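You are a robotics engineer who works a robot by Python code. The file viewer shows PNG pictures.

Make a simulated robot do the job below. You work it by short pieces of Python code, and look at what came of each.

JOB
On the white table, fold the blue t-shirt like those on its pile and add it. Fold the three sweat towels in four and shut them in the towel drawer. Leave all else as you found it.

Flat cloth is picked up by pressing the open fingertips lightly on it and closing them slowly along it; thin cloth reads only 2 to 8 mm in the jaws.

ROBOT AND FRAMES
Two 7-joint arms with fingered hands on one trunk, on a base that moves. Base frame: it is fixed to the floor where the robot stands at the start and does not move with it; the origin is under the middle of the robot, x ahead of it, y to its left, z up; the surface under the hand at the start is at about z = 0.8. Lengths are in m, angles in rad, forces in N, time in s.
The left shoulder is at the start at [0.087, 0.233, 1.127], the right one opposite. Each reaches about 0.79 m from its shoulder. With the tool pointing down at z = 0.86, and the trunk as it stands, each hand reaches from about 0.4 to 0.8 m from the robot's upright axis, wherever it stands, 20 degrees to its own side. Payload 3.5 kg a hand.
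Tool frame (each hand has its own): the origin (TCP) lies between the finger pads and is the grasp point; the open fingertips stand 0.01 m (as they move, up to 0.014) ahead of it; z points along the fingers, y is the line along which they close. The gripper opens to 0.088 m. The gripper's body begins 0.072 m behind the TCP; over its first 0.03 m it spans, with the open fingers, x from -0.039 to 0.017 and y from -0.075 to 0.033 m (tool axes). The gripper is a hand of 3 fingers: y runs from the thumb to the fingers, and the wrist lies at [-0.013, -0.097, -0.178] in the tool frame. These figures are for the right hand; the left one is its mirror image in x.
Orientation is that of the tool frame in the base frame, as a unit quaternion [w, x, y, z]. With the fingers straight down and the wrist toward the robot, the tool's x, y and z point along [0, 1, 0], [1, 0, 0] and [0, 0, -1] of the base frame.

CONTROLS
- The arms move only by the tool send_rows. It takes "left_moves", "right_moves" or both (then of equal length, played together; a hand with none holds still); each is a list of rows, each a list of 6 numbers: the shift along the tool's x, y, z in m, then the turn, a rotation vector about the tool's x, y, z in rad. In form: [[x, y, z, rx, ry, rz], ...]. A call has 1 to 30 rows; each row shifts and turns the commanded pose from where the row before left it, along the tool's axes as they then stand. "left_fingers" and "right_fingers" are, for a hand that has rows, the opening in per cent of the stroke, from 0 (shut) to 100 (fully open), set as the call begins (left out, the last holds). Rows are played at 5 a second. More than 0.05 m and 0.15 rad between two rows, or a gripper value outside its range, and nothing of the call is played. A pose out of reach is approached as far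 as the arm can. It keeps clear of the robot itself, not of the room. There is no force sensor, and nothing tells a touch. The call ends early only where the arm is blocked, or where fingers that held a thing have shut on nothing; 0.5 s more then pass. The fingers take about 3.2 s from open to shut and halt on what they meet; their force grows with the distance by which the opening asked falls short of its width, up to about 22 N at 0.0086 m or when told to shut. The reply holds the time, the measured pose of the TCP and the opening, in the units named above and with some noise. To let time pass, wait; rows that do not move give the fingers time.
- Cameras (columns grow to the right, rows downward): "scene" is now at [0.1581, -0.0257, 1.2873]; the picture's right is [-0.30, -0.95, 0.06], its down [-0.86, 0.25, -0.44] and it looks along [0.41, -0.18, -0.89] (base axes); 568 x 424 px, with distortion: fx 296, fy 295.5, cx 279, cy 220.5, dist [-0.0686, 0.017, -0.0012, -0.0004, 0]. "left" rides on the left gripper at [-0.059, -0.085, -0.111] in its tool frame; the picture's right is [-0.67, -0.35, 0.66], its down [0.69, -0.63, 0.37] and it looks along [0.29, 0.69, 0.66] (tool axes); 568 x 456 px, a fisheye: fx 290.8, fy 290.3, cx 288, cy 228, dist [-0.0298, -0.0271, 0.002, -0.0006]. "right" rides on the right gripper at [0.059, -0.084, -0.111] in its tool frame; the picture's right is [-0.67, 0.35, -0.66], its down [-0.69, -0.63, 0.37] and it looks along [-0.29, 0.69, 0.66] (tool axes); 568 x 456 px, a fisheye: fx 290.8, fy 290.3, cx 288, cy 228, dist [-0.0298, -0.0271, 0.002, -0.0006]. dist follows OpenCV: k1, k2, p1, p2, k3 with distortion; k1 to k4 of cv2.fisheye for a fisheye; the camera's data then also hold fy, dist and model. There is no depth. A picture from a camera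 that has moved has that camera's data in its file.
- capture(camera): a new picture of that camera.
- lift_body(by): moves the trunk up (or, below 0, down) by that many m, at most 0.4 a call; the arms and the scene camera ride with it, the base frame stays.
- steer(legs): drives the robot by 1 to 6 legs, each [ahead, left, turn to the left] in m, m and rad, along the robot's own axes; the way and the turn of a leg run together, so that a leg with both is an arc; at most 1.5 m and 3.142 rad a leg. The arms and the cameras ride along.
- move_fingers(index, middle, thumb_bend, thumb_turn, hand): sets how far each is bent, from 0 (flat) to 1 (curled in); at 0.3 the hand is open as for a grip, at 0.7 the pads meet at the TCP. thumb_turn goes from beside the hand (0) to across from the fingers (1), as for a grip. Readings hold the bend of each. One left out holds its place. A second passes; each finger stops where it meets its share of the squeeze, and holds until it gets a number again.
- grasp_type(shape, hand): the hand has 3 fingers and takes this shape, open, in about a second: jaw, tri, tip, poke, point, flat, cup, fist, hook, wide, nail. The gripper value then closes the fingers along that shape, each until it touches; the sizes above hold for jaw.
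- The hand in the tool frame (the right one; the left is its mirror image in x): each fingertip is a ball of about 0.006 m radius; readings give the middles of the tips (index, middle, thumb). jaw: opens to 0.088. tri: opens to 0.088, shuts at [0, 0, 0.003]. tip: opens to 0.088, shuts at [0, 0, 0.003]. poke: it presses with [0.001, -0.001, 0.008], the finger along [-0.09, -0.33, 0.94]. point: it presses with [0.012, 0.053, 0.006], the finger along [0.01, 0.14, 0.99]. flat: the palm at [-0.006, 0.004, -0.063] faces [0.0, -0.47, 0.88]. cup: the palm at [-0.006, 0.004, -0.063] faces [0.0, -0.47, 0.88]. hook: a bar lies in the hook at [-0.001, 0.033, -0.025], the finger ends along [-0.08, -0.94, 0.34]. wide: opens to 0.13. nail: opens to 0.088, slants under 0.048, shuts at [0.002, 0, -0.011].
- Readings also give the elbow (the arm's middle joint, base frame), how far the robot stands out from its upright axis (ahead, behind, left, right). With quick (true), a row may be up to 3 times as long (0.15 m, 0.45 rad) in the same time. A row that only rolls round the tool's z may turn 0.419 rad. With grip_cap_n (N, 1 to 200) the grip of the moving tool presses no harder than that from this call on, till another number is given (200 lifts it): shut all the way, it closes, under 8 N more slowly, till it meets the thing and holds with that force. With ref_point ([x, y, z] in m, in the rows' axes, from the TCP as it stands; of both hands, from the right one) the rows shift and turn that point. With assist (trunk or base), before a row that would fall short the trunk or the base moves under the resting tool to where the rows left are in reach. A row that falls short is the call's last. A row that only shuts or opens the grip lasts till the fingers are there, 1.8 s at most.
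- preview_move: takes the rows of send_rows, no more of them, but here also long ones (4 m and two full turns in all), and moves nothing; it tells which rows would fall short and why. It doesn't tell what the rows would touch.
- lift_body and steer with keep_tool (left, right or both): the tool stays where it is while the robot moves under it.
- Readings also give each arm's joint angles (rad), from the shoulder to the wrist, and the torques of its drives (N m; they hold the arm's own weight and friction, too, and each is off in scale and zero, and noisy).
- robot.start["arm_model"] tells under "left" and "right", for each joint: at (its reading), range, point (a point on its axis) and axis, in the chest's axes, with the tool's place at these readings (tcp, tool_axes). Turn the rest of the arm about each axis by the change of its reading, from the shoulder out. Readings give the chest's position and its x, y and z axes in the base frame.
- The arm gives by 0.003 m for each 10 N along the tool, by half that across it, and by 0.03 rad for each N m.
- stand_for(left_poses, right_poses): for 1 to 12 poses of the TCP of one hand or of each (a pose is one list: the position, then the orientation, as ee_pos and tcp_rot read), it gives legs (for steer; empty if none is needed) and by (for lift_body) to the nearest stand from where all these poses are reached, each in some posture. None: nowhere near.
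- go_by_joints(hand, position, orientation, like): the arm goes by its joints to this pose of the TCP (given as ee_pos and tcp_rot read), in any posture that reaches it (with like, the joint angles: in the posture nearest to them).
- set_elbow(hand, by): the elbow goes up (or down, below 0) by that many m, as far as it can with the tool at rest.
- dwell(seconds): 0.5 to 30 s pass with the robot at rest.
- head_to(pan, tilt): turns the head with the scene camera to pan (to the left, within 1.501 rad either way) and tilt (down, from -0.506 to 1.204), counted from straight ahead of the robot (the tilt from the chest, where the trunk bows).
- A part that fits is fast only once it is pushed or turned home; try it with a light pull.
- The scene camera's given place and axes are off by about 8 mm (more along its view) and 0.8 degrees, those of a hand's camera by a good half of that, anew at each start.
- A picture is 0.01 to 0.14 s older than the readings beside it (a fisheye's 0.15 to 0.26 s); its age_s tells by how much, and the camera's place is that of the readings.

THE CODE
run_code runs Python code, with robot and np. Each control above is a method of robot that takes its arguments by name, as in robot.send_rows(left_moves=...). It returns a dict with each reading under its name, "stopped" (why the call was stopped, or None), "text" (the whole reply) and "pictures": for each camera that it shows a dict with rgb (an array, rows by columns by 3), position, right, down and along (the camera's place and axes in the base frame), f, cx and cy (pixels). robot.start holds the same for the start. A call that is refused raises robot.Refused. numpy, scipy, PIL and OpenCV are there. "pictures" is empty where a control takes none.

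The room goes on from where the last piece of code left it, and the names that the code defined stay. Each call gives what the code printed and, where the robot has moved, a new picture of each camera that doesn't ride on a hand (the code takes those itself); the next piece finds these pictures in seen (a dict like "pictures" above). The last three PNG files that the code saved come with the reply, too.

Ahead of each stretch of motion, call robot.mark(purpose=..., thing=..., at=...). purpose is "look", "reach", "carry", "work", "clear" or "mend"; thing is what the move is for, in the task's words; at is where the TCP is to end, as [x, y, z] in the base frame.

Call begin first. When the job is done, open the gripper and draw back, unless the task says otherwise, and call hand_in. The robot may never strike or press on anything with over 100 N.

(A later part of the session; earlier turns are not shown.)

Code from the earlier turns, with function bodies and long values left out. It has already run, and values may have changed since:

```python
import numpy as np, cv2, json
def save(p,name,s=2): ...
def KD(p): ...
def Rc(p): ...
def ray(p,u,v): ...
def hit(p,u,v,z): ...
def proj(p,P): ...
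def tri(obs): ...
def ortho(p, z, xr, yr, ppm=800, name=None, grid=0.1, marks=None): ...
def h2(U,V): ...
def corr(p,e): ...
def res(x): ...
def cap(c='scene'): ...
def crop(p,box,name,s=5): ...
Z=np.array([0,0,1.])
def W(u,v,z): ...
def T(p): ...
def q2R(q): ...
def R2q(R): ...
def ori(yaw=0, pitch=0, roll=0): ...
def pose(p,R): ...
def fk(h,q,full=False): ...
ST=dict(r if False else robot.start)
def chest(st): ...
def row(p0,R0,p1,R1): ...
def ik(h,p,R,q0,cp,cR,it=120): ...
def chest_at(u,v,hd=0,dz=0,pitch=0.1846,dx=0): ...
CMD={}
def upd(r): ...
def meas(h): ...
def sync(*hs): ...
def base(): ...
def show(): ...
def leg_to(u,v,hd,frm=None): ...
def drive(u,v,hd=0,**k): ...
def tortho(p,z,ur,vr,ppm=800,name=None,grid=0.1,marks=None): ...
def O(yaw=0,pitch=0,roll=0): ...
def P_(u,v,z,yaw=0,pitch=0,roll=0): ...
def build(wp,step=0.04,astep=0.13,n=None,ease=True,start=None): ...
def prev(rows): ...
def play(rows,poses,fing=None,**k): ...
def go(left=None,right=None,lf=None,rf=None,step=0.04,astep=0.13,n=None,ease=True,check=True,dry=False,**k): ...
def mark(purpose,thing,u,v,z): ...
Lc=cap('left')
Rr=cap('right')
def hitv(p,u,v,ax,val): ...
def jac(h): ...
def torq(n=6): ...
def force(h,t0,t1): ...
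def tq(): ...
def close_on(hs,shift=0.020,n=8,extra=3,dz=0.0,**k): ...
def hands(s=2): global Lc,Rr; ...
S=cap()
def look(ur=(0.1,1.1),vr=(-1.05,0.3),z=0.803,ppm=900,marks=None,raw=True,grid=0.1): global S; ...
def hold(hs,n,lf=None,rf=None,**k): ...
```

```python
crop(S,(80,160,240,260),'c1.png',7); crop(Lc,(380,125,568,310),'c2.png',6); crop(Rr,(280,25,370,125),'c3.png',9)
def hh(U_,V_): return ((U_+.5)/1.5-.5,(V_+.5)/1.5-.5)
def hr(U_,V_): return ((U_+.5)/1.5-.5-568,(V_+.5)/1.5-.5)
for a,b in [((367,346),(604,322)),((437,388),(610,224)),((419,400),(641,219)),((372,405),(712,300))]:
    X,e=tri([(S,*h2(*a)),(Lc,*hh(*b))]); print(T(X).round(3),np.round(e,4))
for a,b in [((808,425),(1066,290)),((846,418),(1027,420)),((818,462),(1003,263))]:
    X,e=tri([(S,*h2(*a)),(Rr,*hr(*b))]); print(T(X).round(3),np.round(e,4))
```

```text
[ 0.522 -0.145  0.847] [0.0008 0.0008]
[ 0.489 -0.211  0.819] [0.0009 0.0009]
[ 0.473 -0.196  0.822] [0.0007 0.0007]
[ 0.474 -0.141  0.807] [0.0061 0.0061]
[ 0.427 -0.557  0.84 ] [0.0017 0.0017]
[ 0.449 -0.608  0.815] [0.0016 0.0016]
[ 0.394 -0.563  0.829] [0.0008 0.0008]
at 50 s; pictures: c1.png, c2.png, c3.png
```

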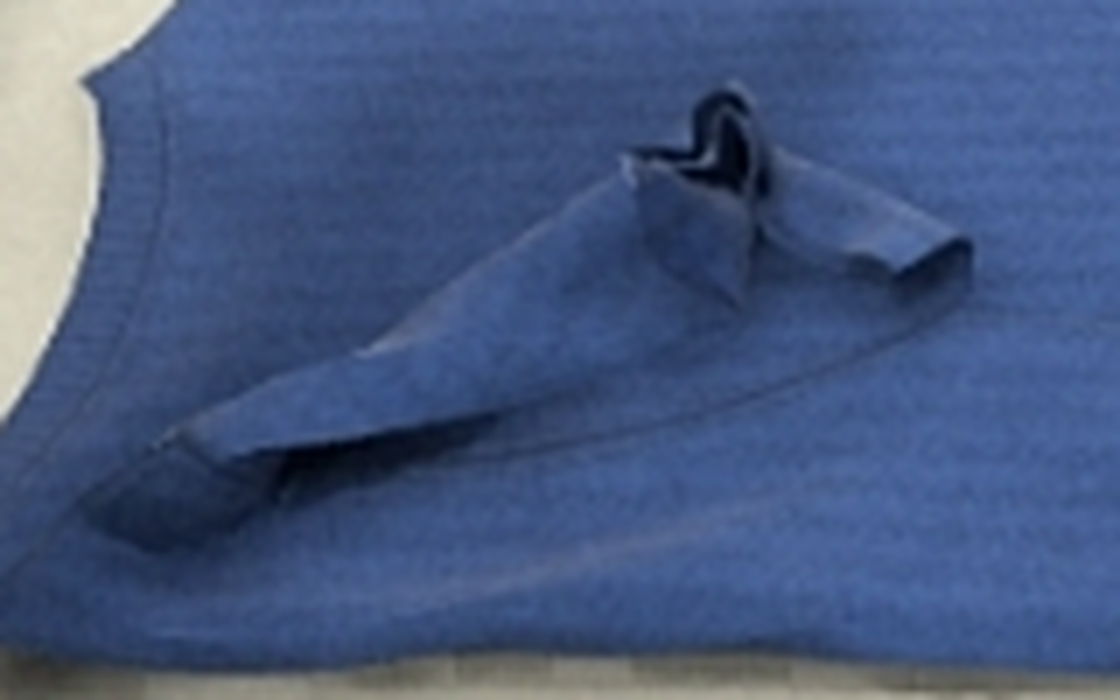

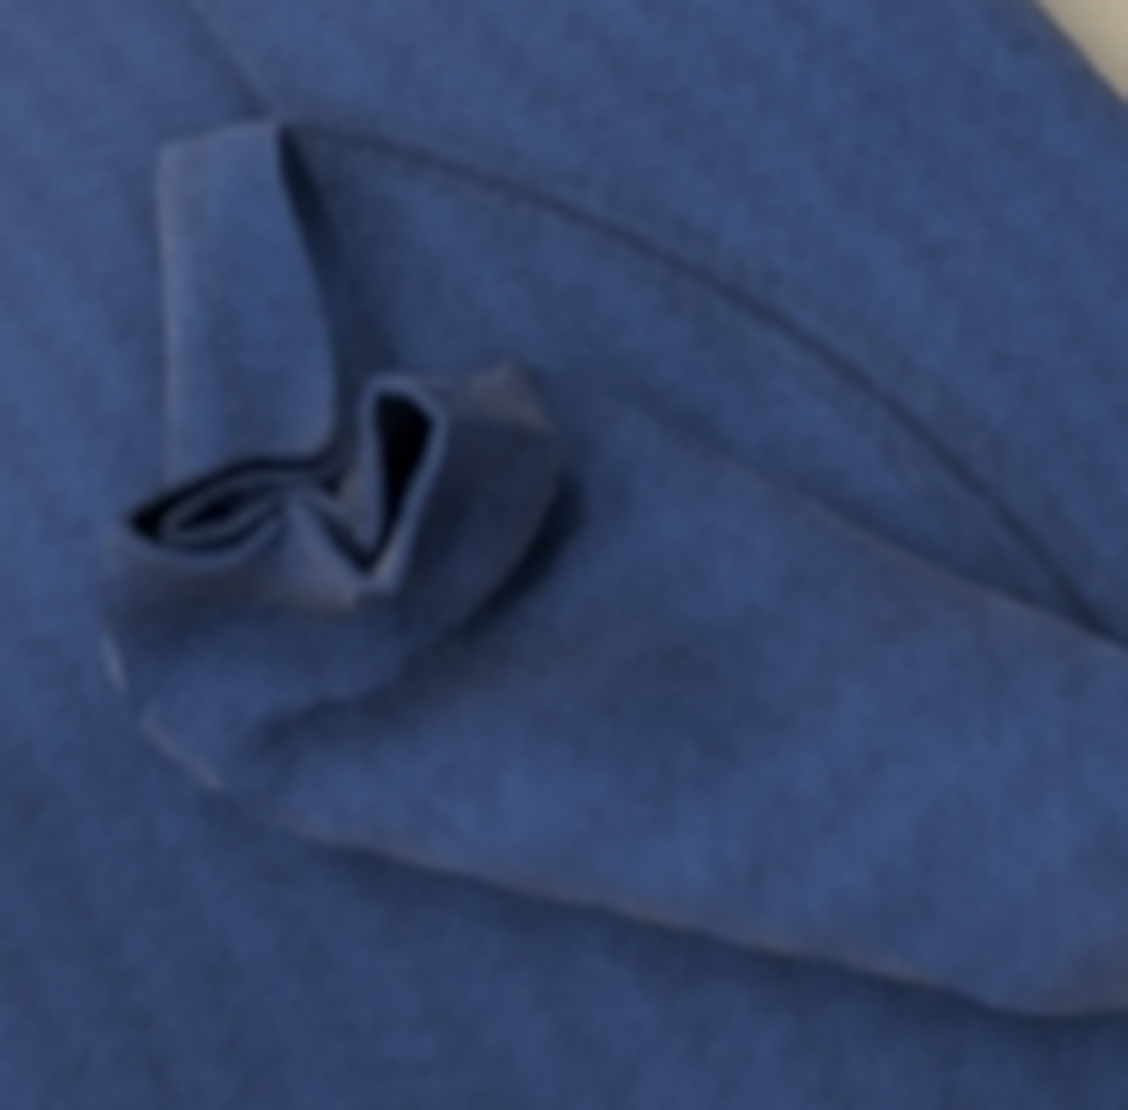

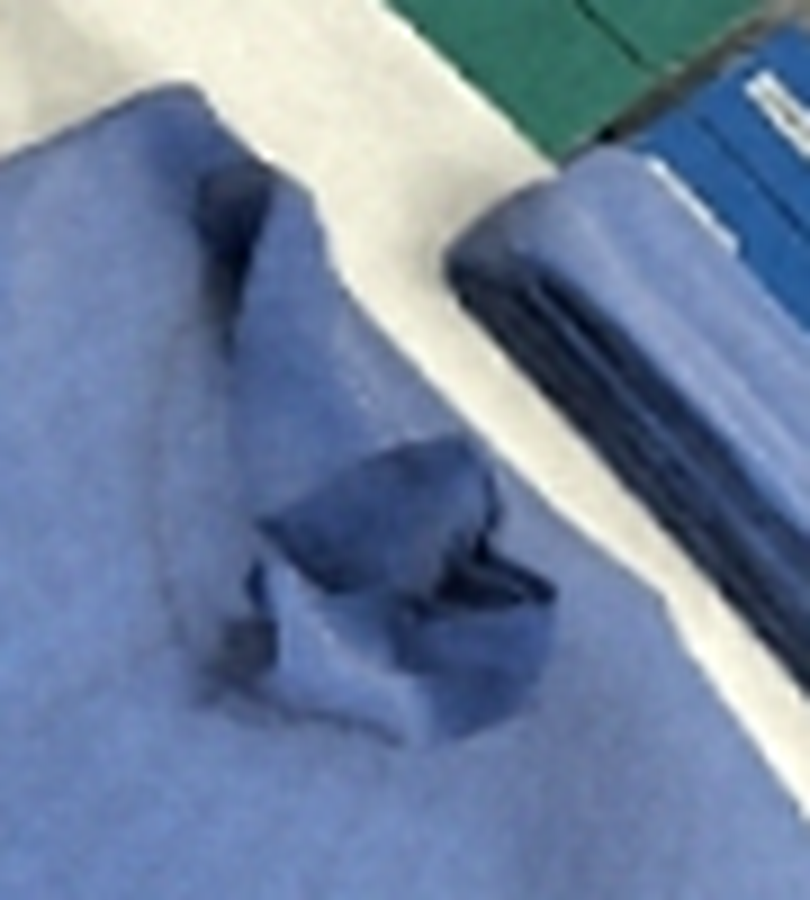

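```python
mark('work','blue t-shirt, smooth the near flap',0.45,-0.168,0.812)
go(left=[P_(0.48,-0.16,0.895,-10,2),P_(0.446,-0.172,0.86,20,2),P_(0.446,-0.172,0.8115,20,2)],
   right=[P_(0.42,-0.58,0.885,20,2),P_(0.386,-0.577,0.855,3,2),P_(0.386,-0.577,0.8115,3,2)],lf=0,rf=0,dry=True)
```

```text
17 every row is in reach
at 50 s; pictures: scene
```

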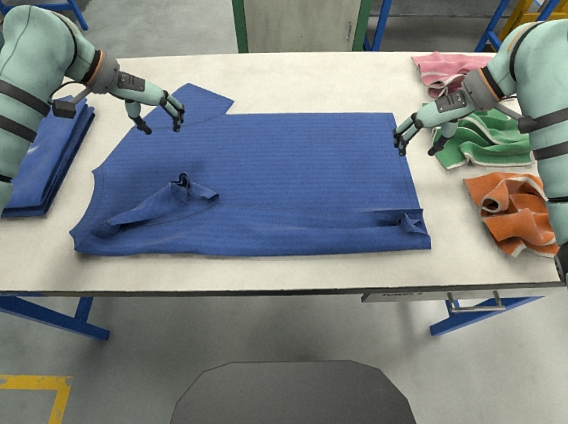

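```python
show()
mark('work','blue t-shirt, smooth the near flap',0.446,-0.172,0.812)
go(left=[P_(0.48,-0.16,0.895,-10,2),P_(0.446,-0.172,0.86,20,2),P_(0.446,-0.172,0.822,20,2)],
   right=[P_(0.42,-0.58,0.885,20,2),P_(0.386,-0.577,0.855,3,2),P_(0.386,-0.577,0.822,3,2)],lf=0,rf=0)
sync(); t0=tq()
go(left=[P_(0.446,-0.172,0.812,20,2)],right=[P_(0.386,-0.577,0.812,3,2)],n=2,check=False)
show(); print({h:force(h,t0,tq()).round(1) for h in t0})
hands()
```

```text
t 49.8 base [-0.016 -0.339] -0.005 chest [ 0.015 -0.34   1.114] pitch 0.185
  left [ 0.578  -0.11    0.9122] cmd [ 0.58 -0.11  0.91] w 0.0394 z [ 0.09  0.02 -1.  ] y [ 0.18 -0.98 -0.  ] elb [0.29 0.07 1.  ] q [ 1.02  0.83 -0.36  1.36  2.06 -1.81 -0.38]
  right [ 0.5189 -0.5794  0.9014] cmd [ 0.52 -0.58  0.9 ] w 0.0392 z [ 0. -0. -1.] y [ 0.09  1.   -0.  ] elb [ 0.27 -0.74  0.96] q [ 0.86  0.72 -0.11  1.52  2.18 -2.19 -0.17]
t 54.7 base [-0.016 -0.339] -0.005 chest [ 0.013 -0.34   1.114] pitch 0.184
  left [ 0.4459 -0.1716  0.8128] cmd [ 0.446 -0.172  0.812] w 0.0 z [ 0.04  0.01 -1.  ] y [0.94 0.35 0.04] elb [0.24 0.07 0.93] q [ 0.76  0.78 -0.83  2.21  1.1  -2.28  2.29]
  right [ 0.3856 -0.578   0.8126] cmd [ 0.386 -0.577  0.812] w 0.0 z [ 0.04 -0.   -1.  ] y [1.   0.05 0.04] elb [ 0.08 -0.75  0.86] q [ 0.15  0.64 -0.2   2.44  0.91 -1.88  1.18]
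{'left': array([ 0.1, -0.2,  3.1]), 'right': array([-0.4, -1.1,  2.6])}
at 55 s; pictures: scene, h.png
```

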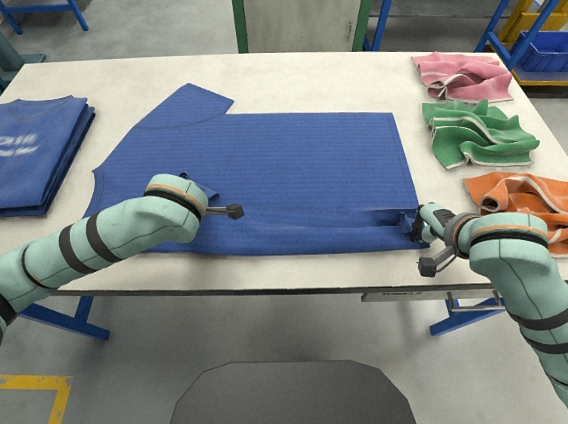

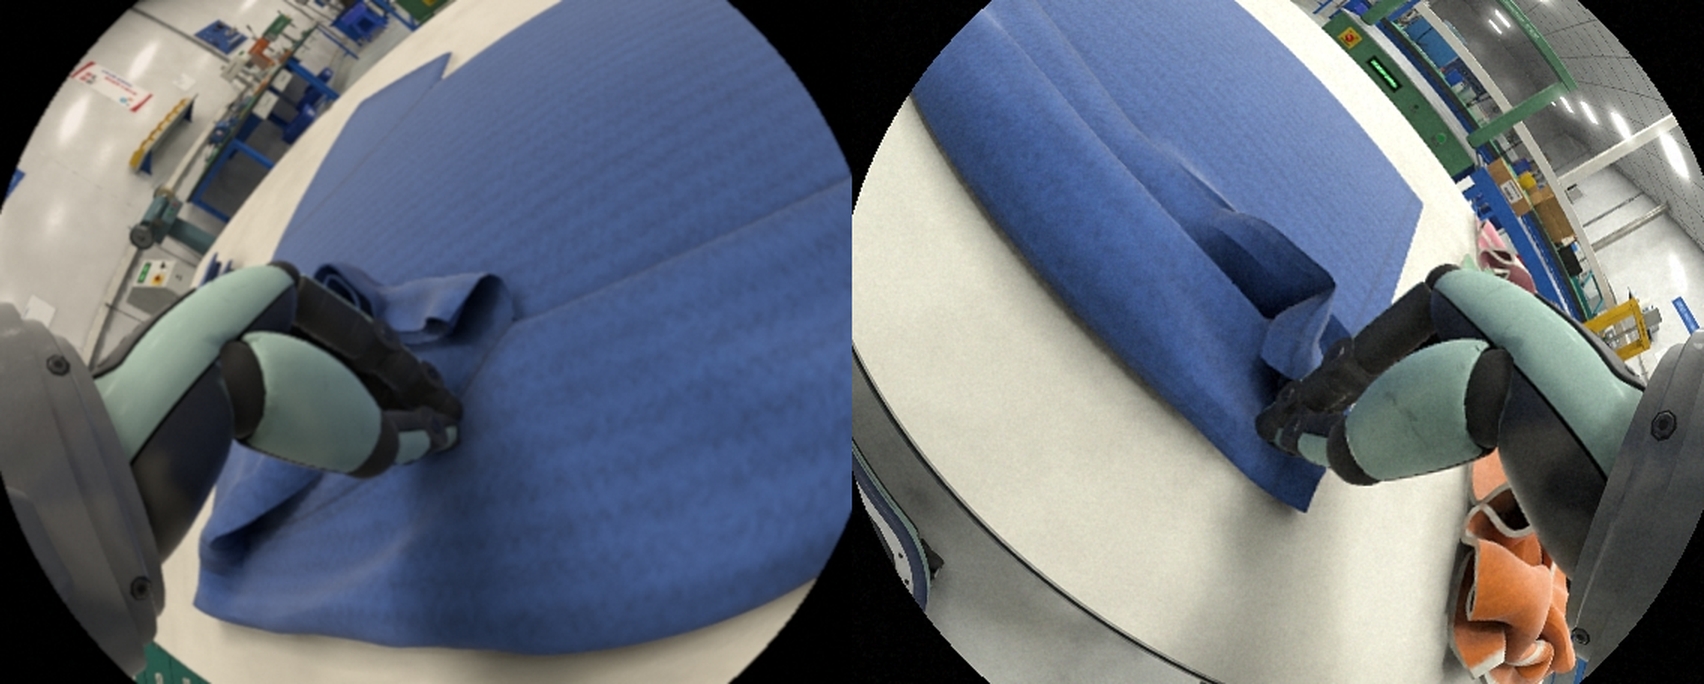

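```python
def spread(hs,to=100,shift=0.044,n=16,dz=-0.001):
    rows={};poses={}
    for h in hs:
        p,R=CMD[h]; y=R[:,1]*[1,1,0]; y/=np.linalg.norm(y); sh=shift[h] if isinstance(shift,dict) else shift
        pp=[(p+y*sh*(i+1)/n+Z*dz*min(1,(i+1)/2),R) for i in range(n)]
        poses[h]=pp; rows[h]=[row(*a,*b) for a,b in zip([CMD[h]]+pp[:-1],pp)]
    return play(rows,poses,{h:to for h in hs})
spread(['left','right']); show(); print({h:force(h,t0,tq()).round(1) for h in t0})
hands(); look(ur=(0.25,0.95),vr=(-0.75,0.2),ppm=1200,raw=False);
```

```text
t 58.4 base [-0.016 -0.339] -0.005 chest [ 0.013 -0.34   1.114] pitch 0.184
  left [ 0.4863 -0.1572  0.8122] cmd [ 0.4873 -0.157   0.811 ] w 0.0872 z [ 0.03  0.01 -1.  ] y [0.94 0.35 0.03] elb [0.25 0.07 0.95] q [ 0.81  0.8  -0.8   2.07  1.06 -2.11  2.13]
  right [ 0.4288 -0.5757  0.8115] cmd [ 0.4299 -0.5747  0.811 ] w 0.0868 z [ 0.03 -0.   -1.  ] y [1.   0.05 0.03] elb [ 0.12 -0.75  0.86] q [ 0.28  0.62 -0.21  2.29  0.93 -1.86  1.15]
{'left': array([-1.6, -0.7,  3.1]), 'right': array([-1.6, -1.1,  0.4])}
at 59 s; pictures: scene, h.png, o.png
```

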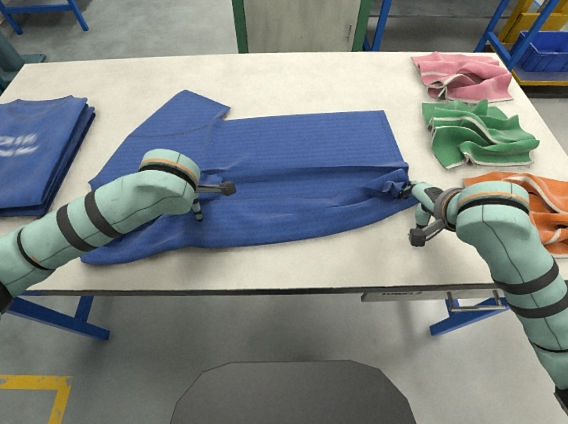

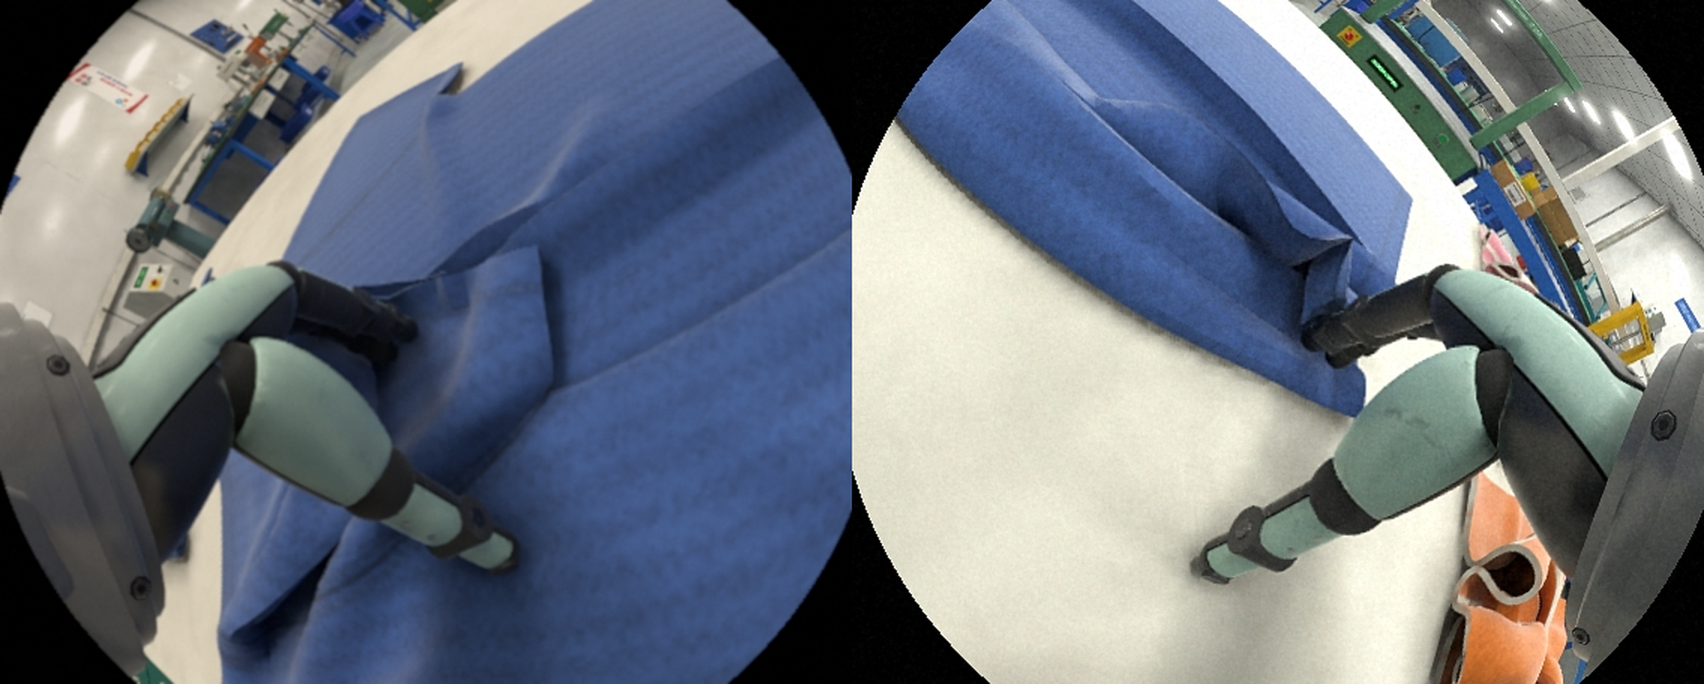

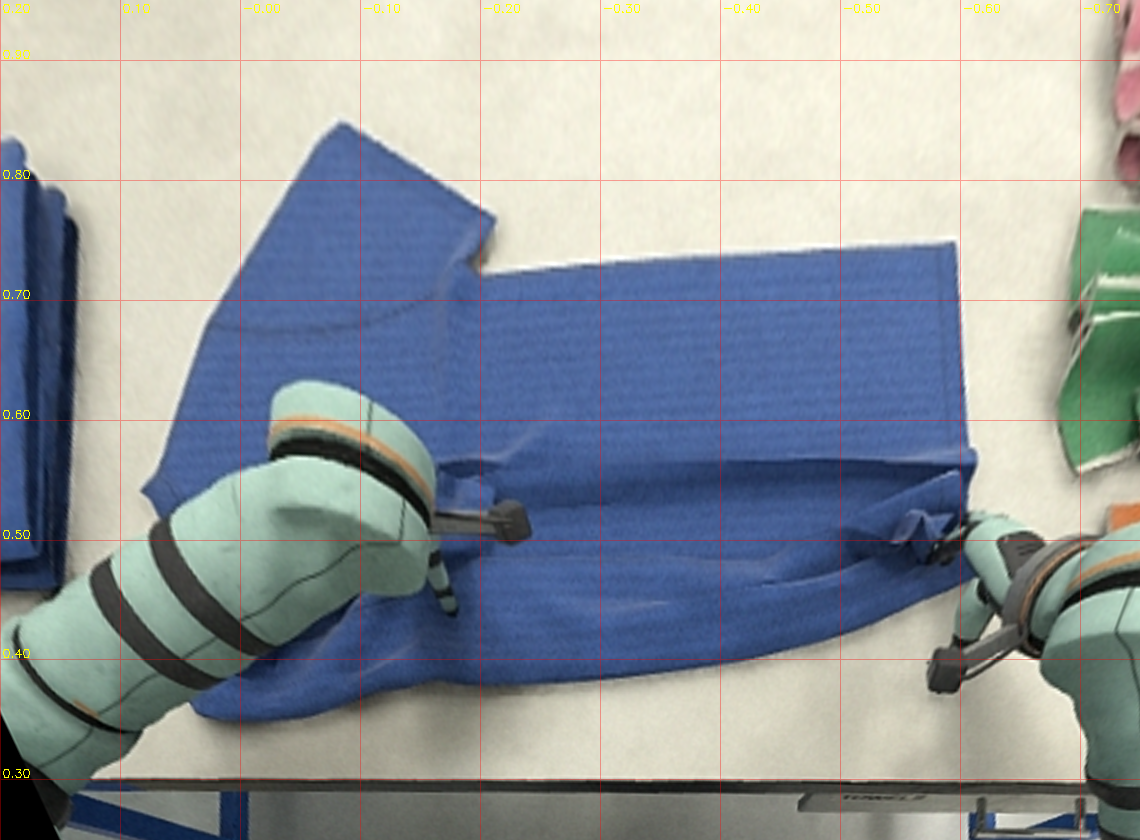

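```python
mark('mend','blue t-shirt, hem corner pushed out of line',0.388,-0.577,0.811)
p,R=CMD['right']; tp=T(p); Rn=O(3,0)
pp=[(W(tp[0]-0.042*(i+1)/15,tp[1]-0.002*(i+1)/15,0.8108),Rn) for i in range(15)]
play({'right':[row(*a,*b) for a,b in zip([CMD['right']]+pp[:-1],pp)]},{'right':pp},{'right':5})
show(); print({h:force(h,t0,tq()).round(1) for h in t0})
hands(); look(ur=(0.25,0.95),vr=(-0.75,0.2),ppm=1200,raw=False);
```

```text
t 62.3 base [-0.016 -0.339] -0.005 chest [ 0.013 -0.34   1.114] pitch 0.183
  left [ 0.4862 -0.1569  0.8121] cmd [ 0.4873 -0.157   0.811 ] w 0.0778 z [ 0.03  0.01 -1.  ] y [0.94 0.35 0.03] elb [0.25 0.07 0.95] q [ 0.81  0.8  -0.8   2.07  1.06 -2.1   2.13]
  right [ 0.3871 -0.577   0.8132] cmd [ 0.3879 -0.5767  0.8108] w 0.0032 z [ 0. -0. -1.] y [1.   0.05 0.  ] elb [ 0.09 -0.75  0.86] q [ 0.18  0.64 -0.2   2.42  0.98 -1.94  1.21]
{'left': array([-3.2,  0.1,  4.9]), 'right': array([1.7, 0.4, 5.7])}
at 63 s; pictures: scene, h.png, o.png
```

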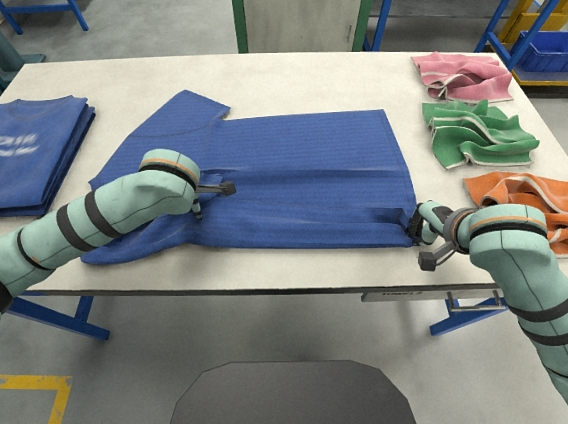

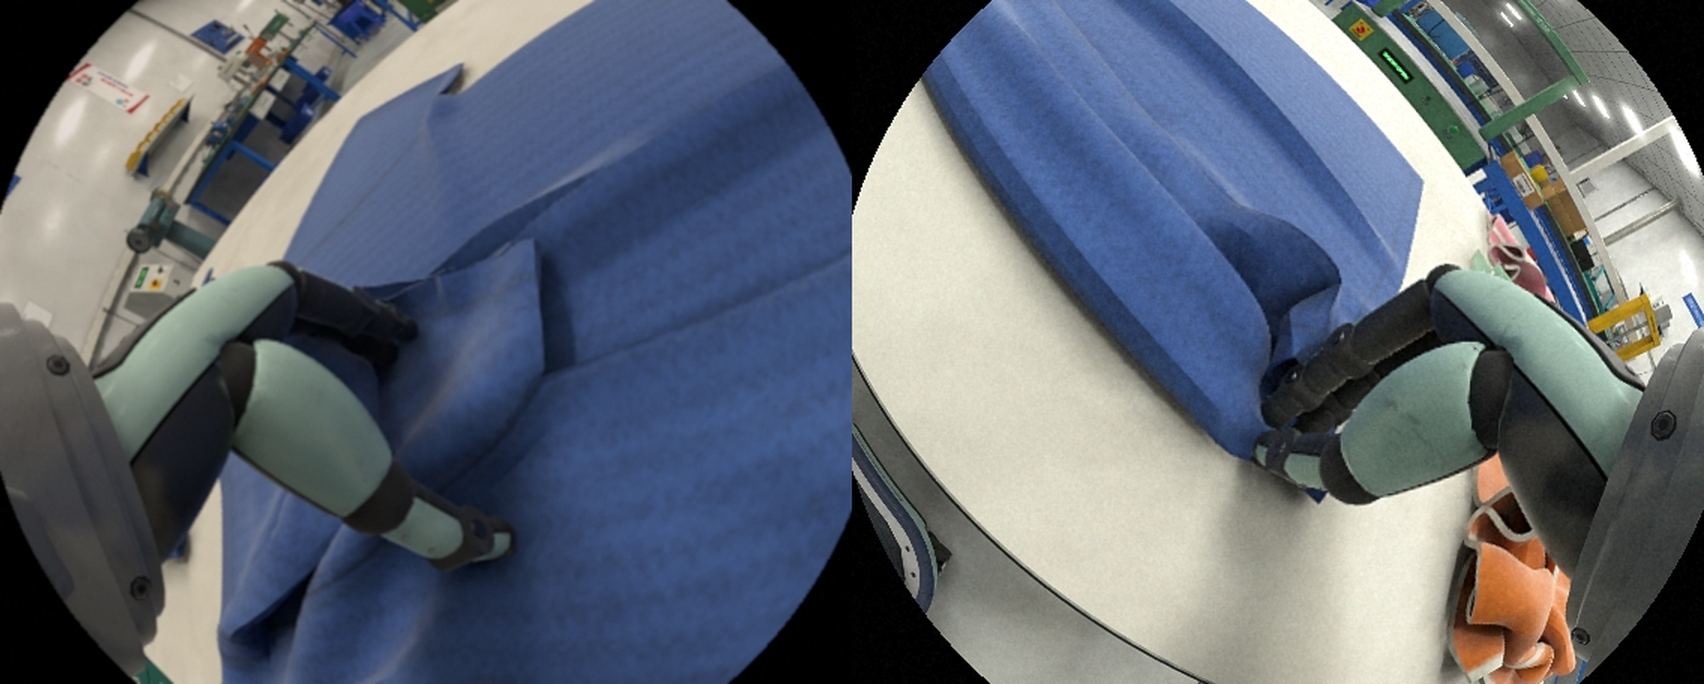

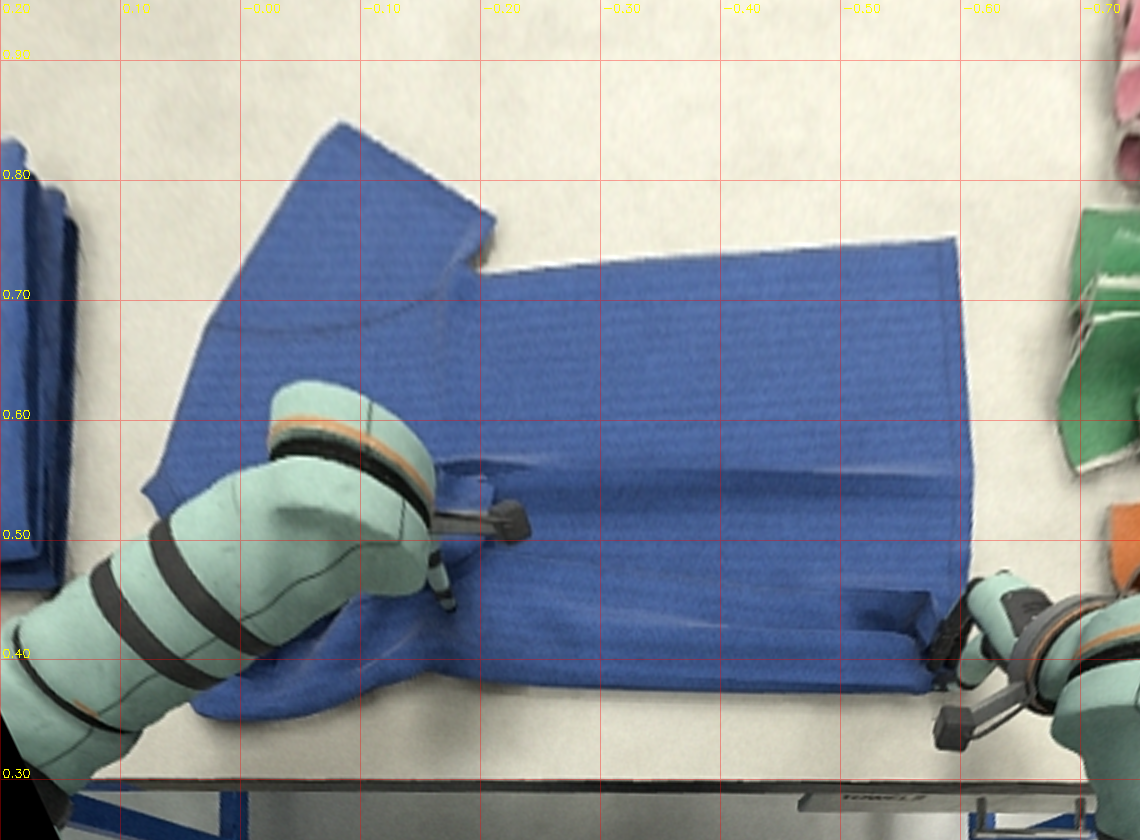

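```python
mark('clear','blue t-shirt, near flap',0.56,-0.10,0.92)
tl=T(CMD['left'][0]); tr=T(CMD['right'][0])
go(left=[P_(tl[0],tl[1],0.820,20,2)],right=[P_(tr[0],tr[1],0.818,3,0)],n=1,check=False)
go(left=[P_(tl[0]+0.002,tl[1],0.835,20,2)],right=[P_(tr[0],tr[1],0.822,3,0)],n=3,ease=False,rf=25,check=False)
go(left=[P_(tl[0]+0.02,tl[1]+0.008,0.875,15,2),P_(0.60,-0.04,0.93,-25,0)],right=[P_(tr[0]+0.01,tr[1],0.865,5,0),P_(0.52,-0.61,0.90,10,0)],lf=38,rf=38); show()
hands(); look(ur=(0.25,0.95),vr=(-0.75,0.2),ppm=1200);
```

```text
t 67.6 base [-0.016 -0.339] -0.005 chest [ 0.015 -0.34   1.114] pitch 0.185
  left [ 0.5993 -0.0387  0.93  ] cmd [ 0.6  -0.04  0.93] w 0.0311 z [-0.   -0.01 -1.  ] y [ 0.91 -0.42  0.  ] elb [0.26 0.12 1.02] q [ 0.94  1.03 -0.38  1.55  1.62 -1.51  0.48]
  right [ 0.5195 -0.611   0.9006] cmd [ 0.52 -0.61  0.9 ] w 0.0332 z [-0. -0. -1.] y [ 0.99  0.16 -0.  ] elb [ 0.22 -0.75  0.91] q [ 0.64  0.68 -0.04  2.    1.35 -2.04  1.  ]
at 68 s; pictures: scene, h.png, s.png, o.png
```

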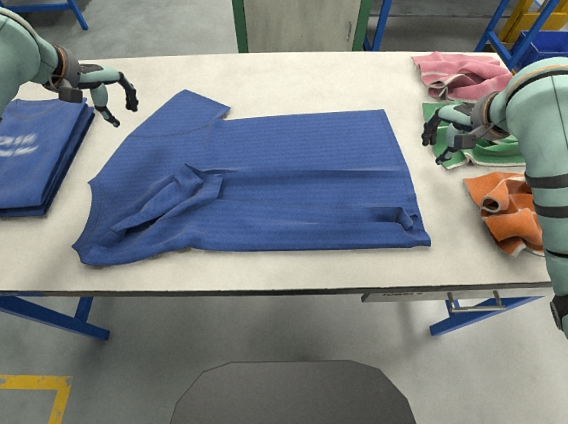

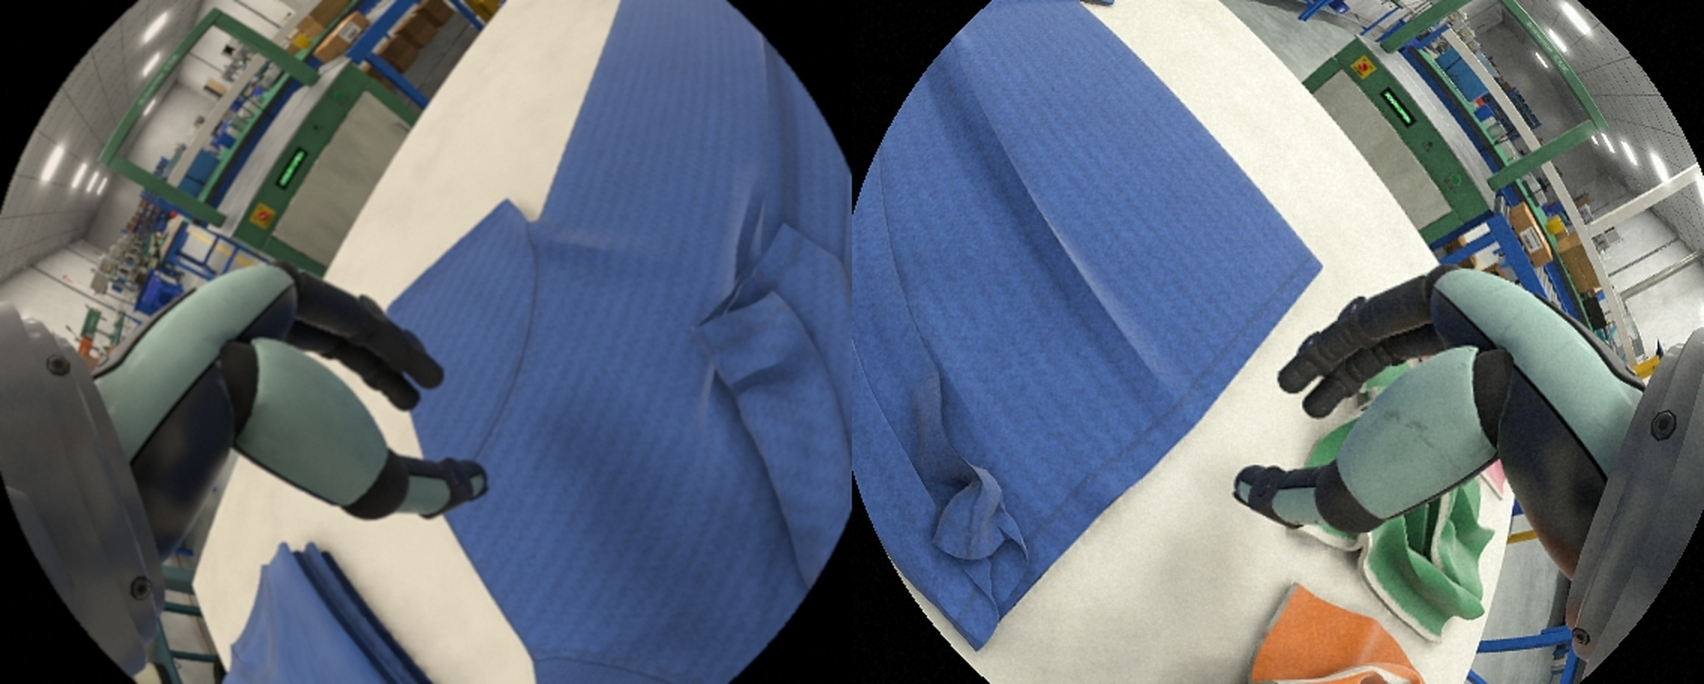

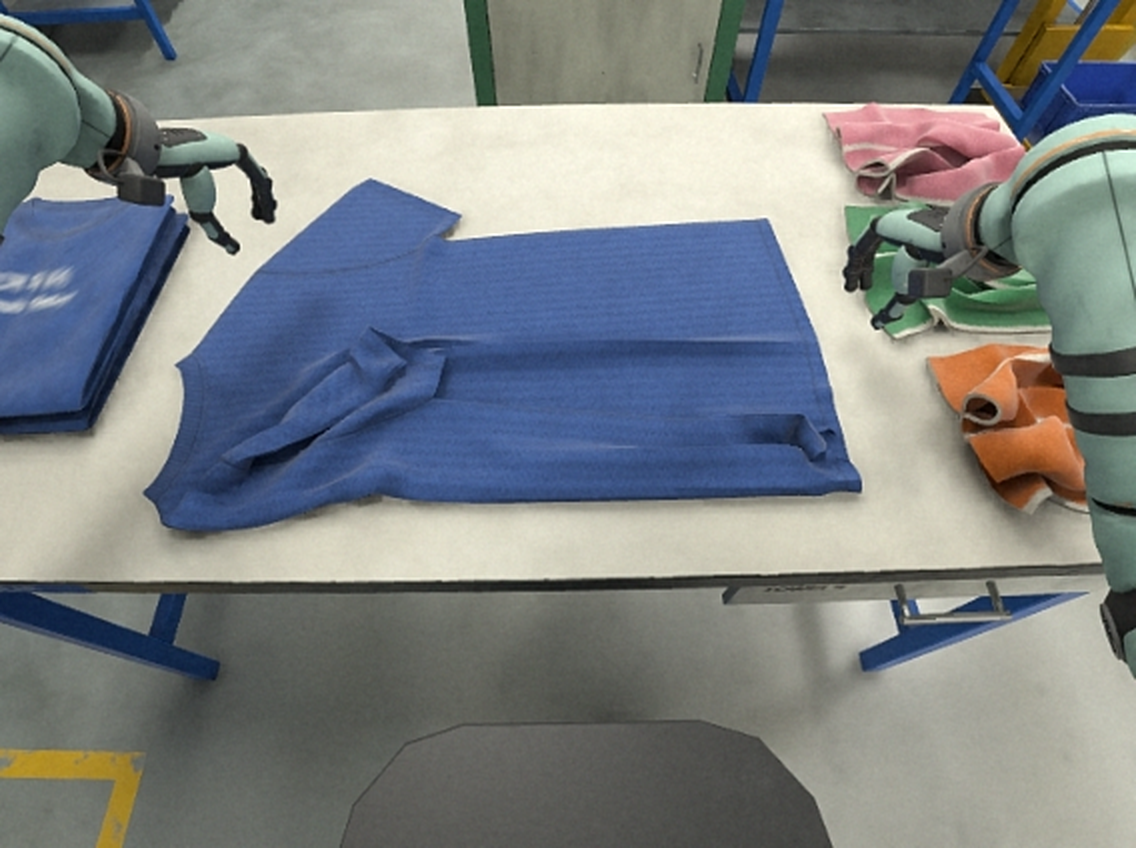

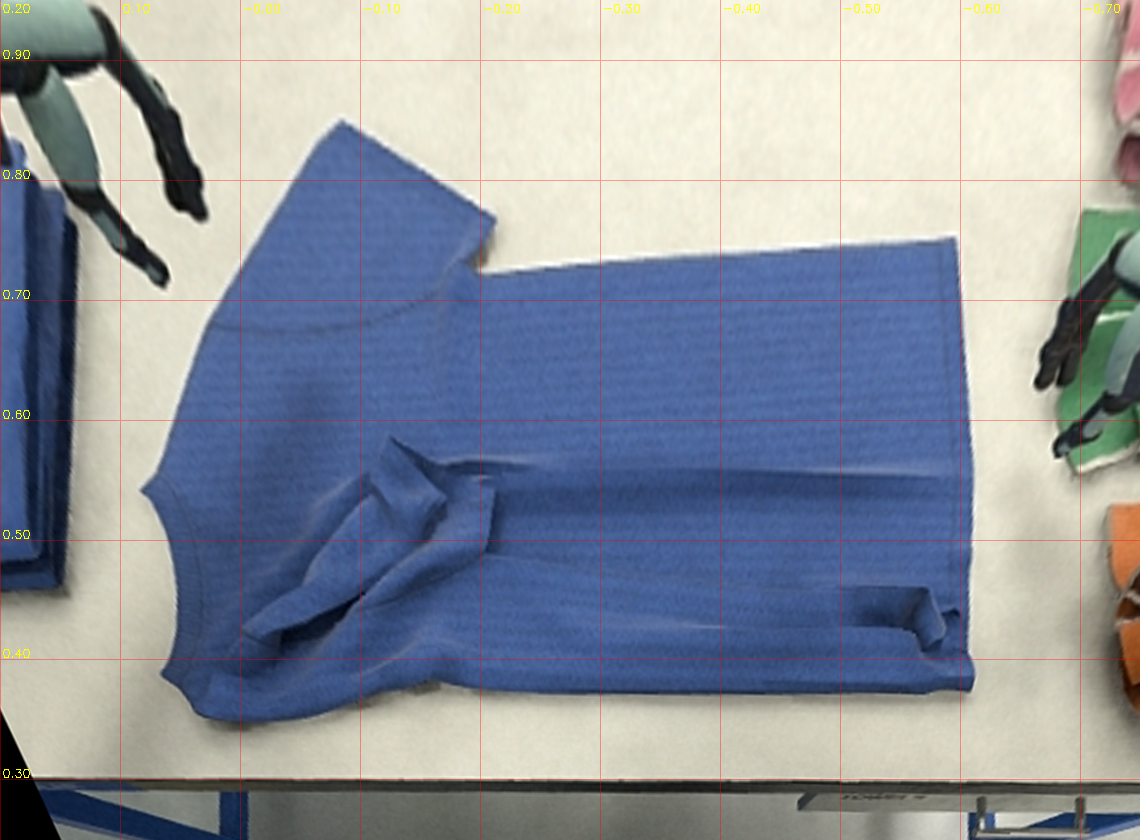

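```python
mark('reach','blue t-shirt, far sleeve and far hem corner',0.815,-0.091,0.83)
upd(robot.set_elbow(hand='right',by=0.10)); sync('right')
drive(0.076,-0.335); show()
go(left=[P_(0.78,-0.075,0.865,-8,6),P_(0.815,-0.091,0.828,3,0)],right=[P_(0.69,-0.59,0.86,8,0),P_(0.722,-0.582,0.828,5,0)],lf=35,rf=35); show()
def tips(h):
    p,R=meas(h); return [T(p+R@np.array(a)) for a in ST[h+'_fingertips']]
def hview(h,z=0.803,half=0.09,name=None,ppm=3500,c=None):
    p=cap(h); t=T(meas(h)[0]) if c is None else c
    tortho(p,z,(t[0]-half,t[0]+half),(t[1]-half,t[1]+half),ppm,name or h[0]+'.png',0.02,marks=tips(h)); return p
hview('left'); hview('right');
```

```text
t 70.3 base [ 0.077 -0.338] 0.001 chest [ 0.104 -0.335  1.114] pitch 0.184
  left [ 0.6858 -0.0309  0.9305] cmd [ 0.6858 -0.0309  0.9305] w 0.0311 z [ 0. -0. -1.] y [ 0.91 -0.41  0.  ] elb [0.34 0.12 1.02] q [ 0.94  1.03 -0.38  1.56  1.62 -1.51  0.48]
  right [ 0.6096 -0.6031  0.9005] cmd [ 0.6096 -0.6031  0.9005] w 0.0332 z [-0. -0. -1.] y [ 0.98  0.18 -0.  ] elb [ 0.3  -0.81  1.  ] q [ 0.73  1.08 -0.38  2.    1.38 -1.62  1.1 ]
t 72.9 base [ 0.077 -0.338] 0.001 chest [ 0.104 -0.336  1.114] pitch 0.185
  left [ 0.8149 -0.0907  0.8273] cmd [ 0.815 -0.091  0.828] w 0.0292 z [ 0.  0. -1.] y [1.   0.05 0.  ] elb [ 0.43 -0.02  1.01] q [ 1.23  0.54 -0.57  0.79  0.98 -1.19  0.73]
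  right [ 0.722  -0.5827  0.8271] cmd [ 0.722 -0.582  0.828] w 0.0316 z [-0. -0. -1.] y [ 1.    0.09 -0.  ] elb [ 0.37 -0.73  0.97] q [ 0.92  0.77 -0.53  1.45  1.1  -1.4   0.9 ]
at 73 s; pictures: scene, l.png, r.png
```

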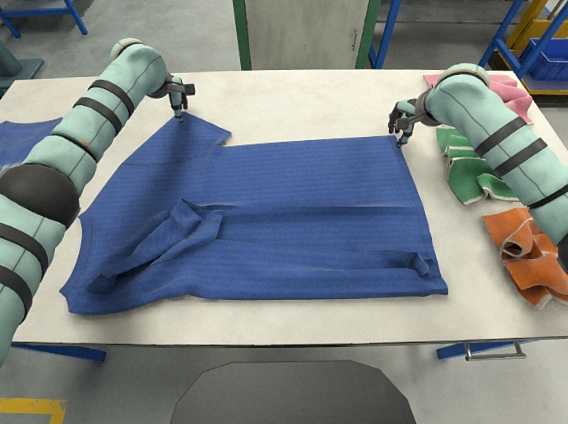

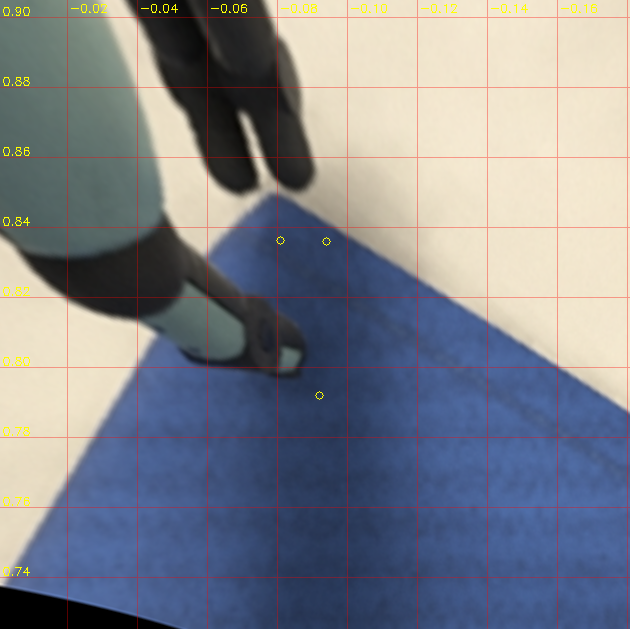

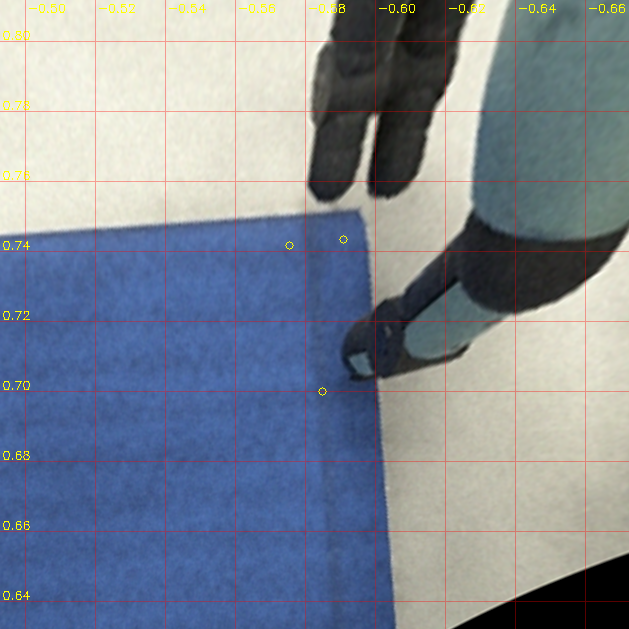

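```python
sync(); t0=tq()
go(left=[P_(0.816,-0.084,0.8095,3,1)],right=[P_(0.722,-0.583,0.8095,5,1)],n=3,check=False)
print({h:force(h,t0,tq()).round(1) for h in t0})
close_on(['left','right'],shift={'left':0.010,'right':0.0},n=6,extra=2)
print({h:force(h,t0,tq()).round(1) for h in t0}); show()
mark('work','blue t-shirt, pull straight and fold far side in',0.845,-0.078,0.83)
go(left=[P_(0.846,-0.076,0.826,3,10)],right=[P_(0.724,-0.590,0.824,5,8)],n=3); show()
hands(); look(ur=(0.25,0.95),vr=(-0.75,0.2),ppm=1200,raw=False);
```

```text
{'left': array([ 1.7, -0.2,  2.5]), 'right': array([-0. , -0.1,  2.7])}
{'left': array([ 1.3, -0.1,  0.9]), 'right': array([0.4, 0.3, 5.2])}
t 76.2 base [ 0.077 -0.338] 0.001 chest [ 0.103 -0.336  1.114] pitch 0.184
  left [ 0.8264 -0.0838  0.8106] cmd [ 0.826  -0.0835  0.8095] w 0.0 z [ 0.01  0.   -1.  ] y [1.   0.06 0.01] elb [ 0.44 -0.04  1.02] q [ 1.28  0.48 -0.58  0.58  0.96 -1.06  0.61]
  right [ 0.7219 -0.5826  0.8124] cmd [ 0.722  -0.583   0.8095] w 0.0 z [ 0.01  0.   -1.  ] y [1.   0.09 0.01] elb [ 0.36 -0.73  0.96] q [ 0.9   0.75 -0.54  1.43  1.05 -1.35  0.88]
t 77.4 base [ 0.077 -0.338] 0.001 chest [ 0.104 -0.336  1.114] pitch 0.185
  left [ 0.8458 -0.0765  0.8272] cmd [ 0.846 -0.076  0.826] w 0.0 z [ 0.17  0.   -0.99] y [0.98 0.06 0.17] elb [ 0.43 -0.03  1.01] q [ 1.23  0.53 -0.59  0.7   0.85 -0.92  0.66]
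  right [ 0.7236 -0.5892  0.8244] cmd [ 0.724 -0.59   0.824] w 0.0 z [ 0.14  0.01 -0.99] y [0.99 0.09 0.14] elb [ 0.35 -0.75  0.95] q [ 0.83  0.79 -0.5   1.53  0.93 -1.24  0.9 ]
at 78 s; pictures: scene, h.png, o.png
```

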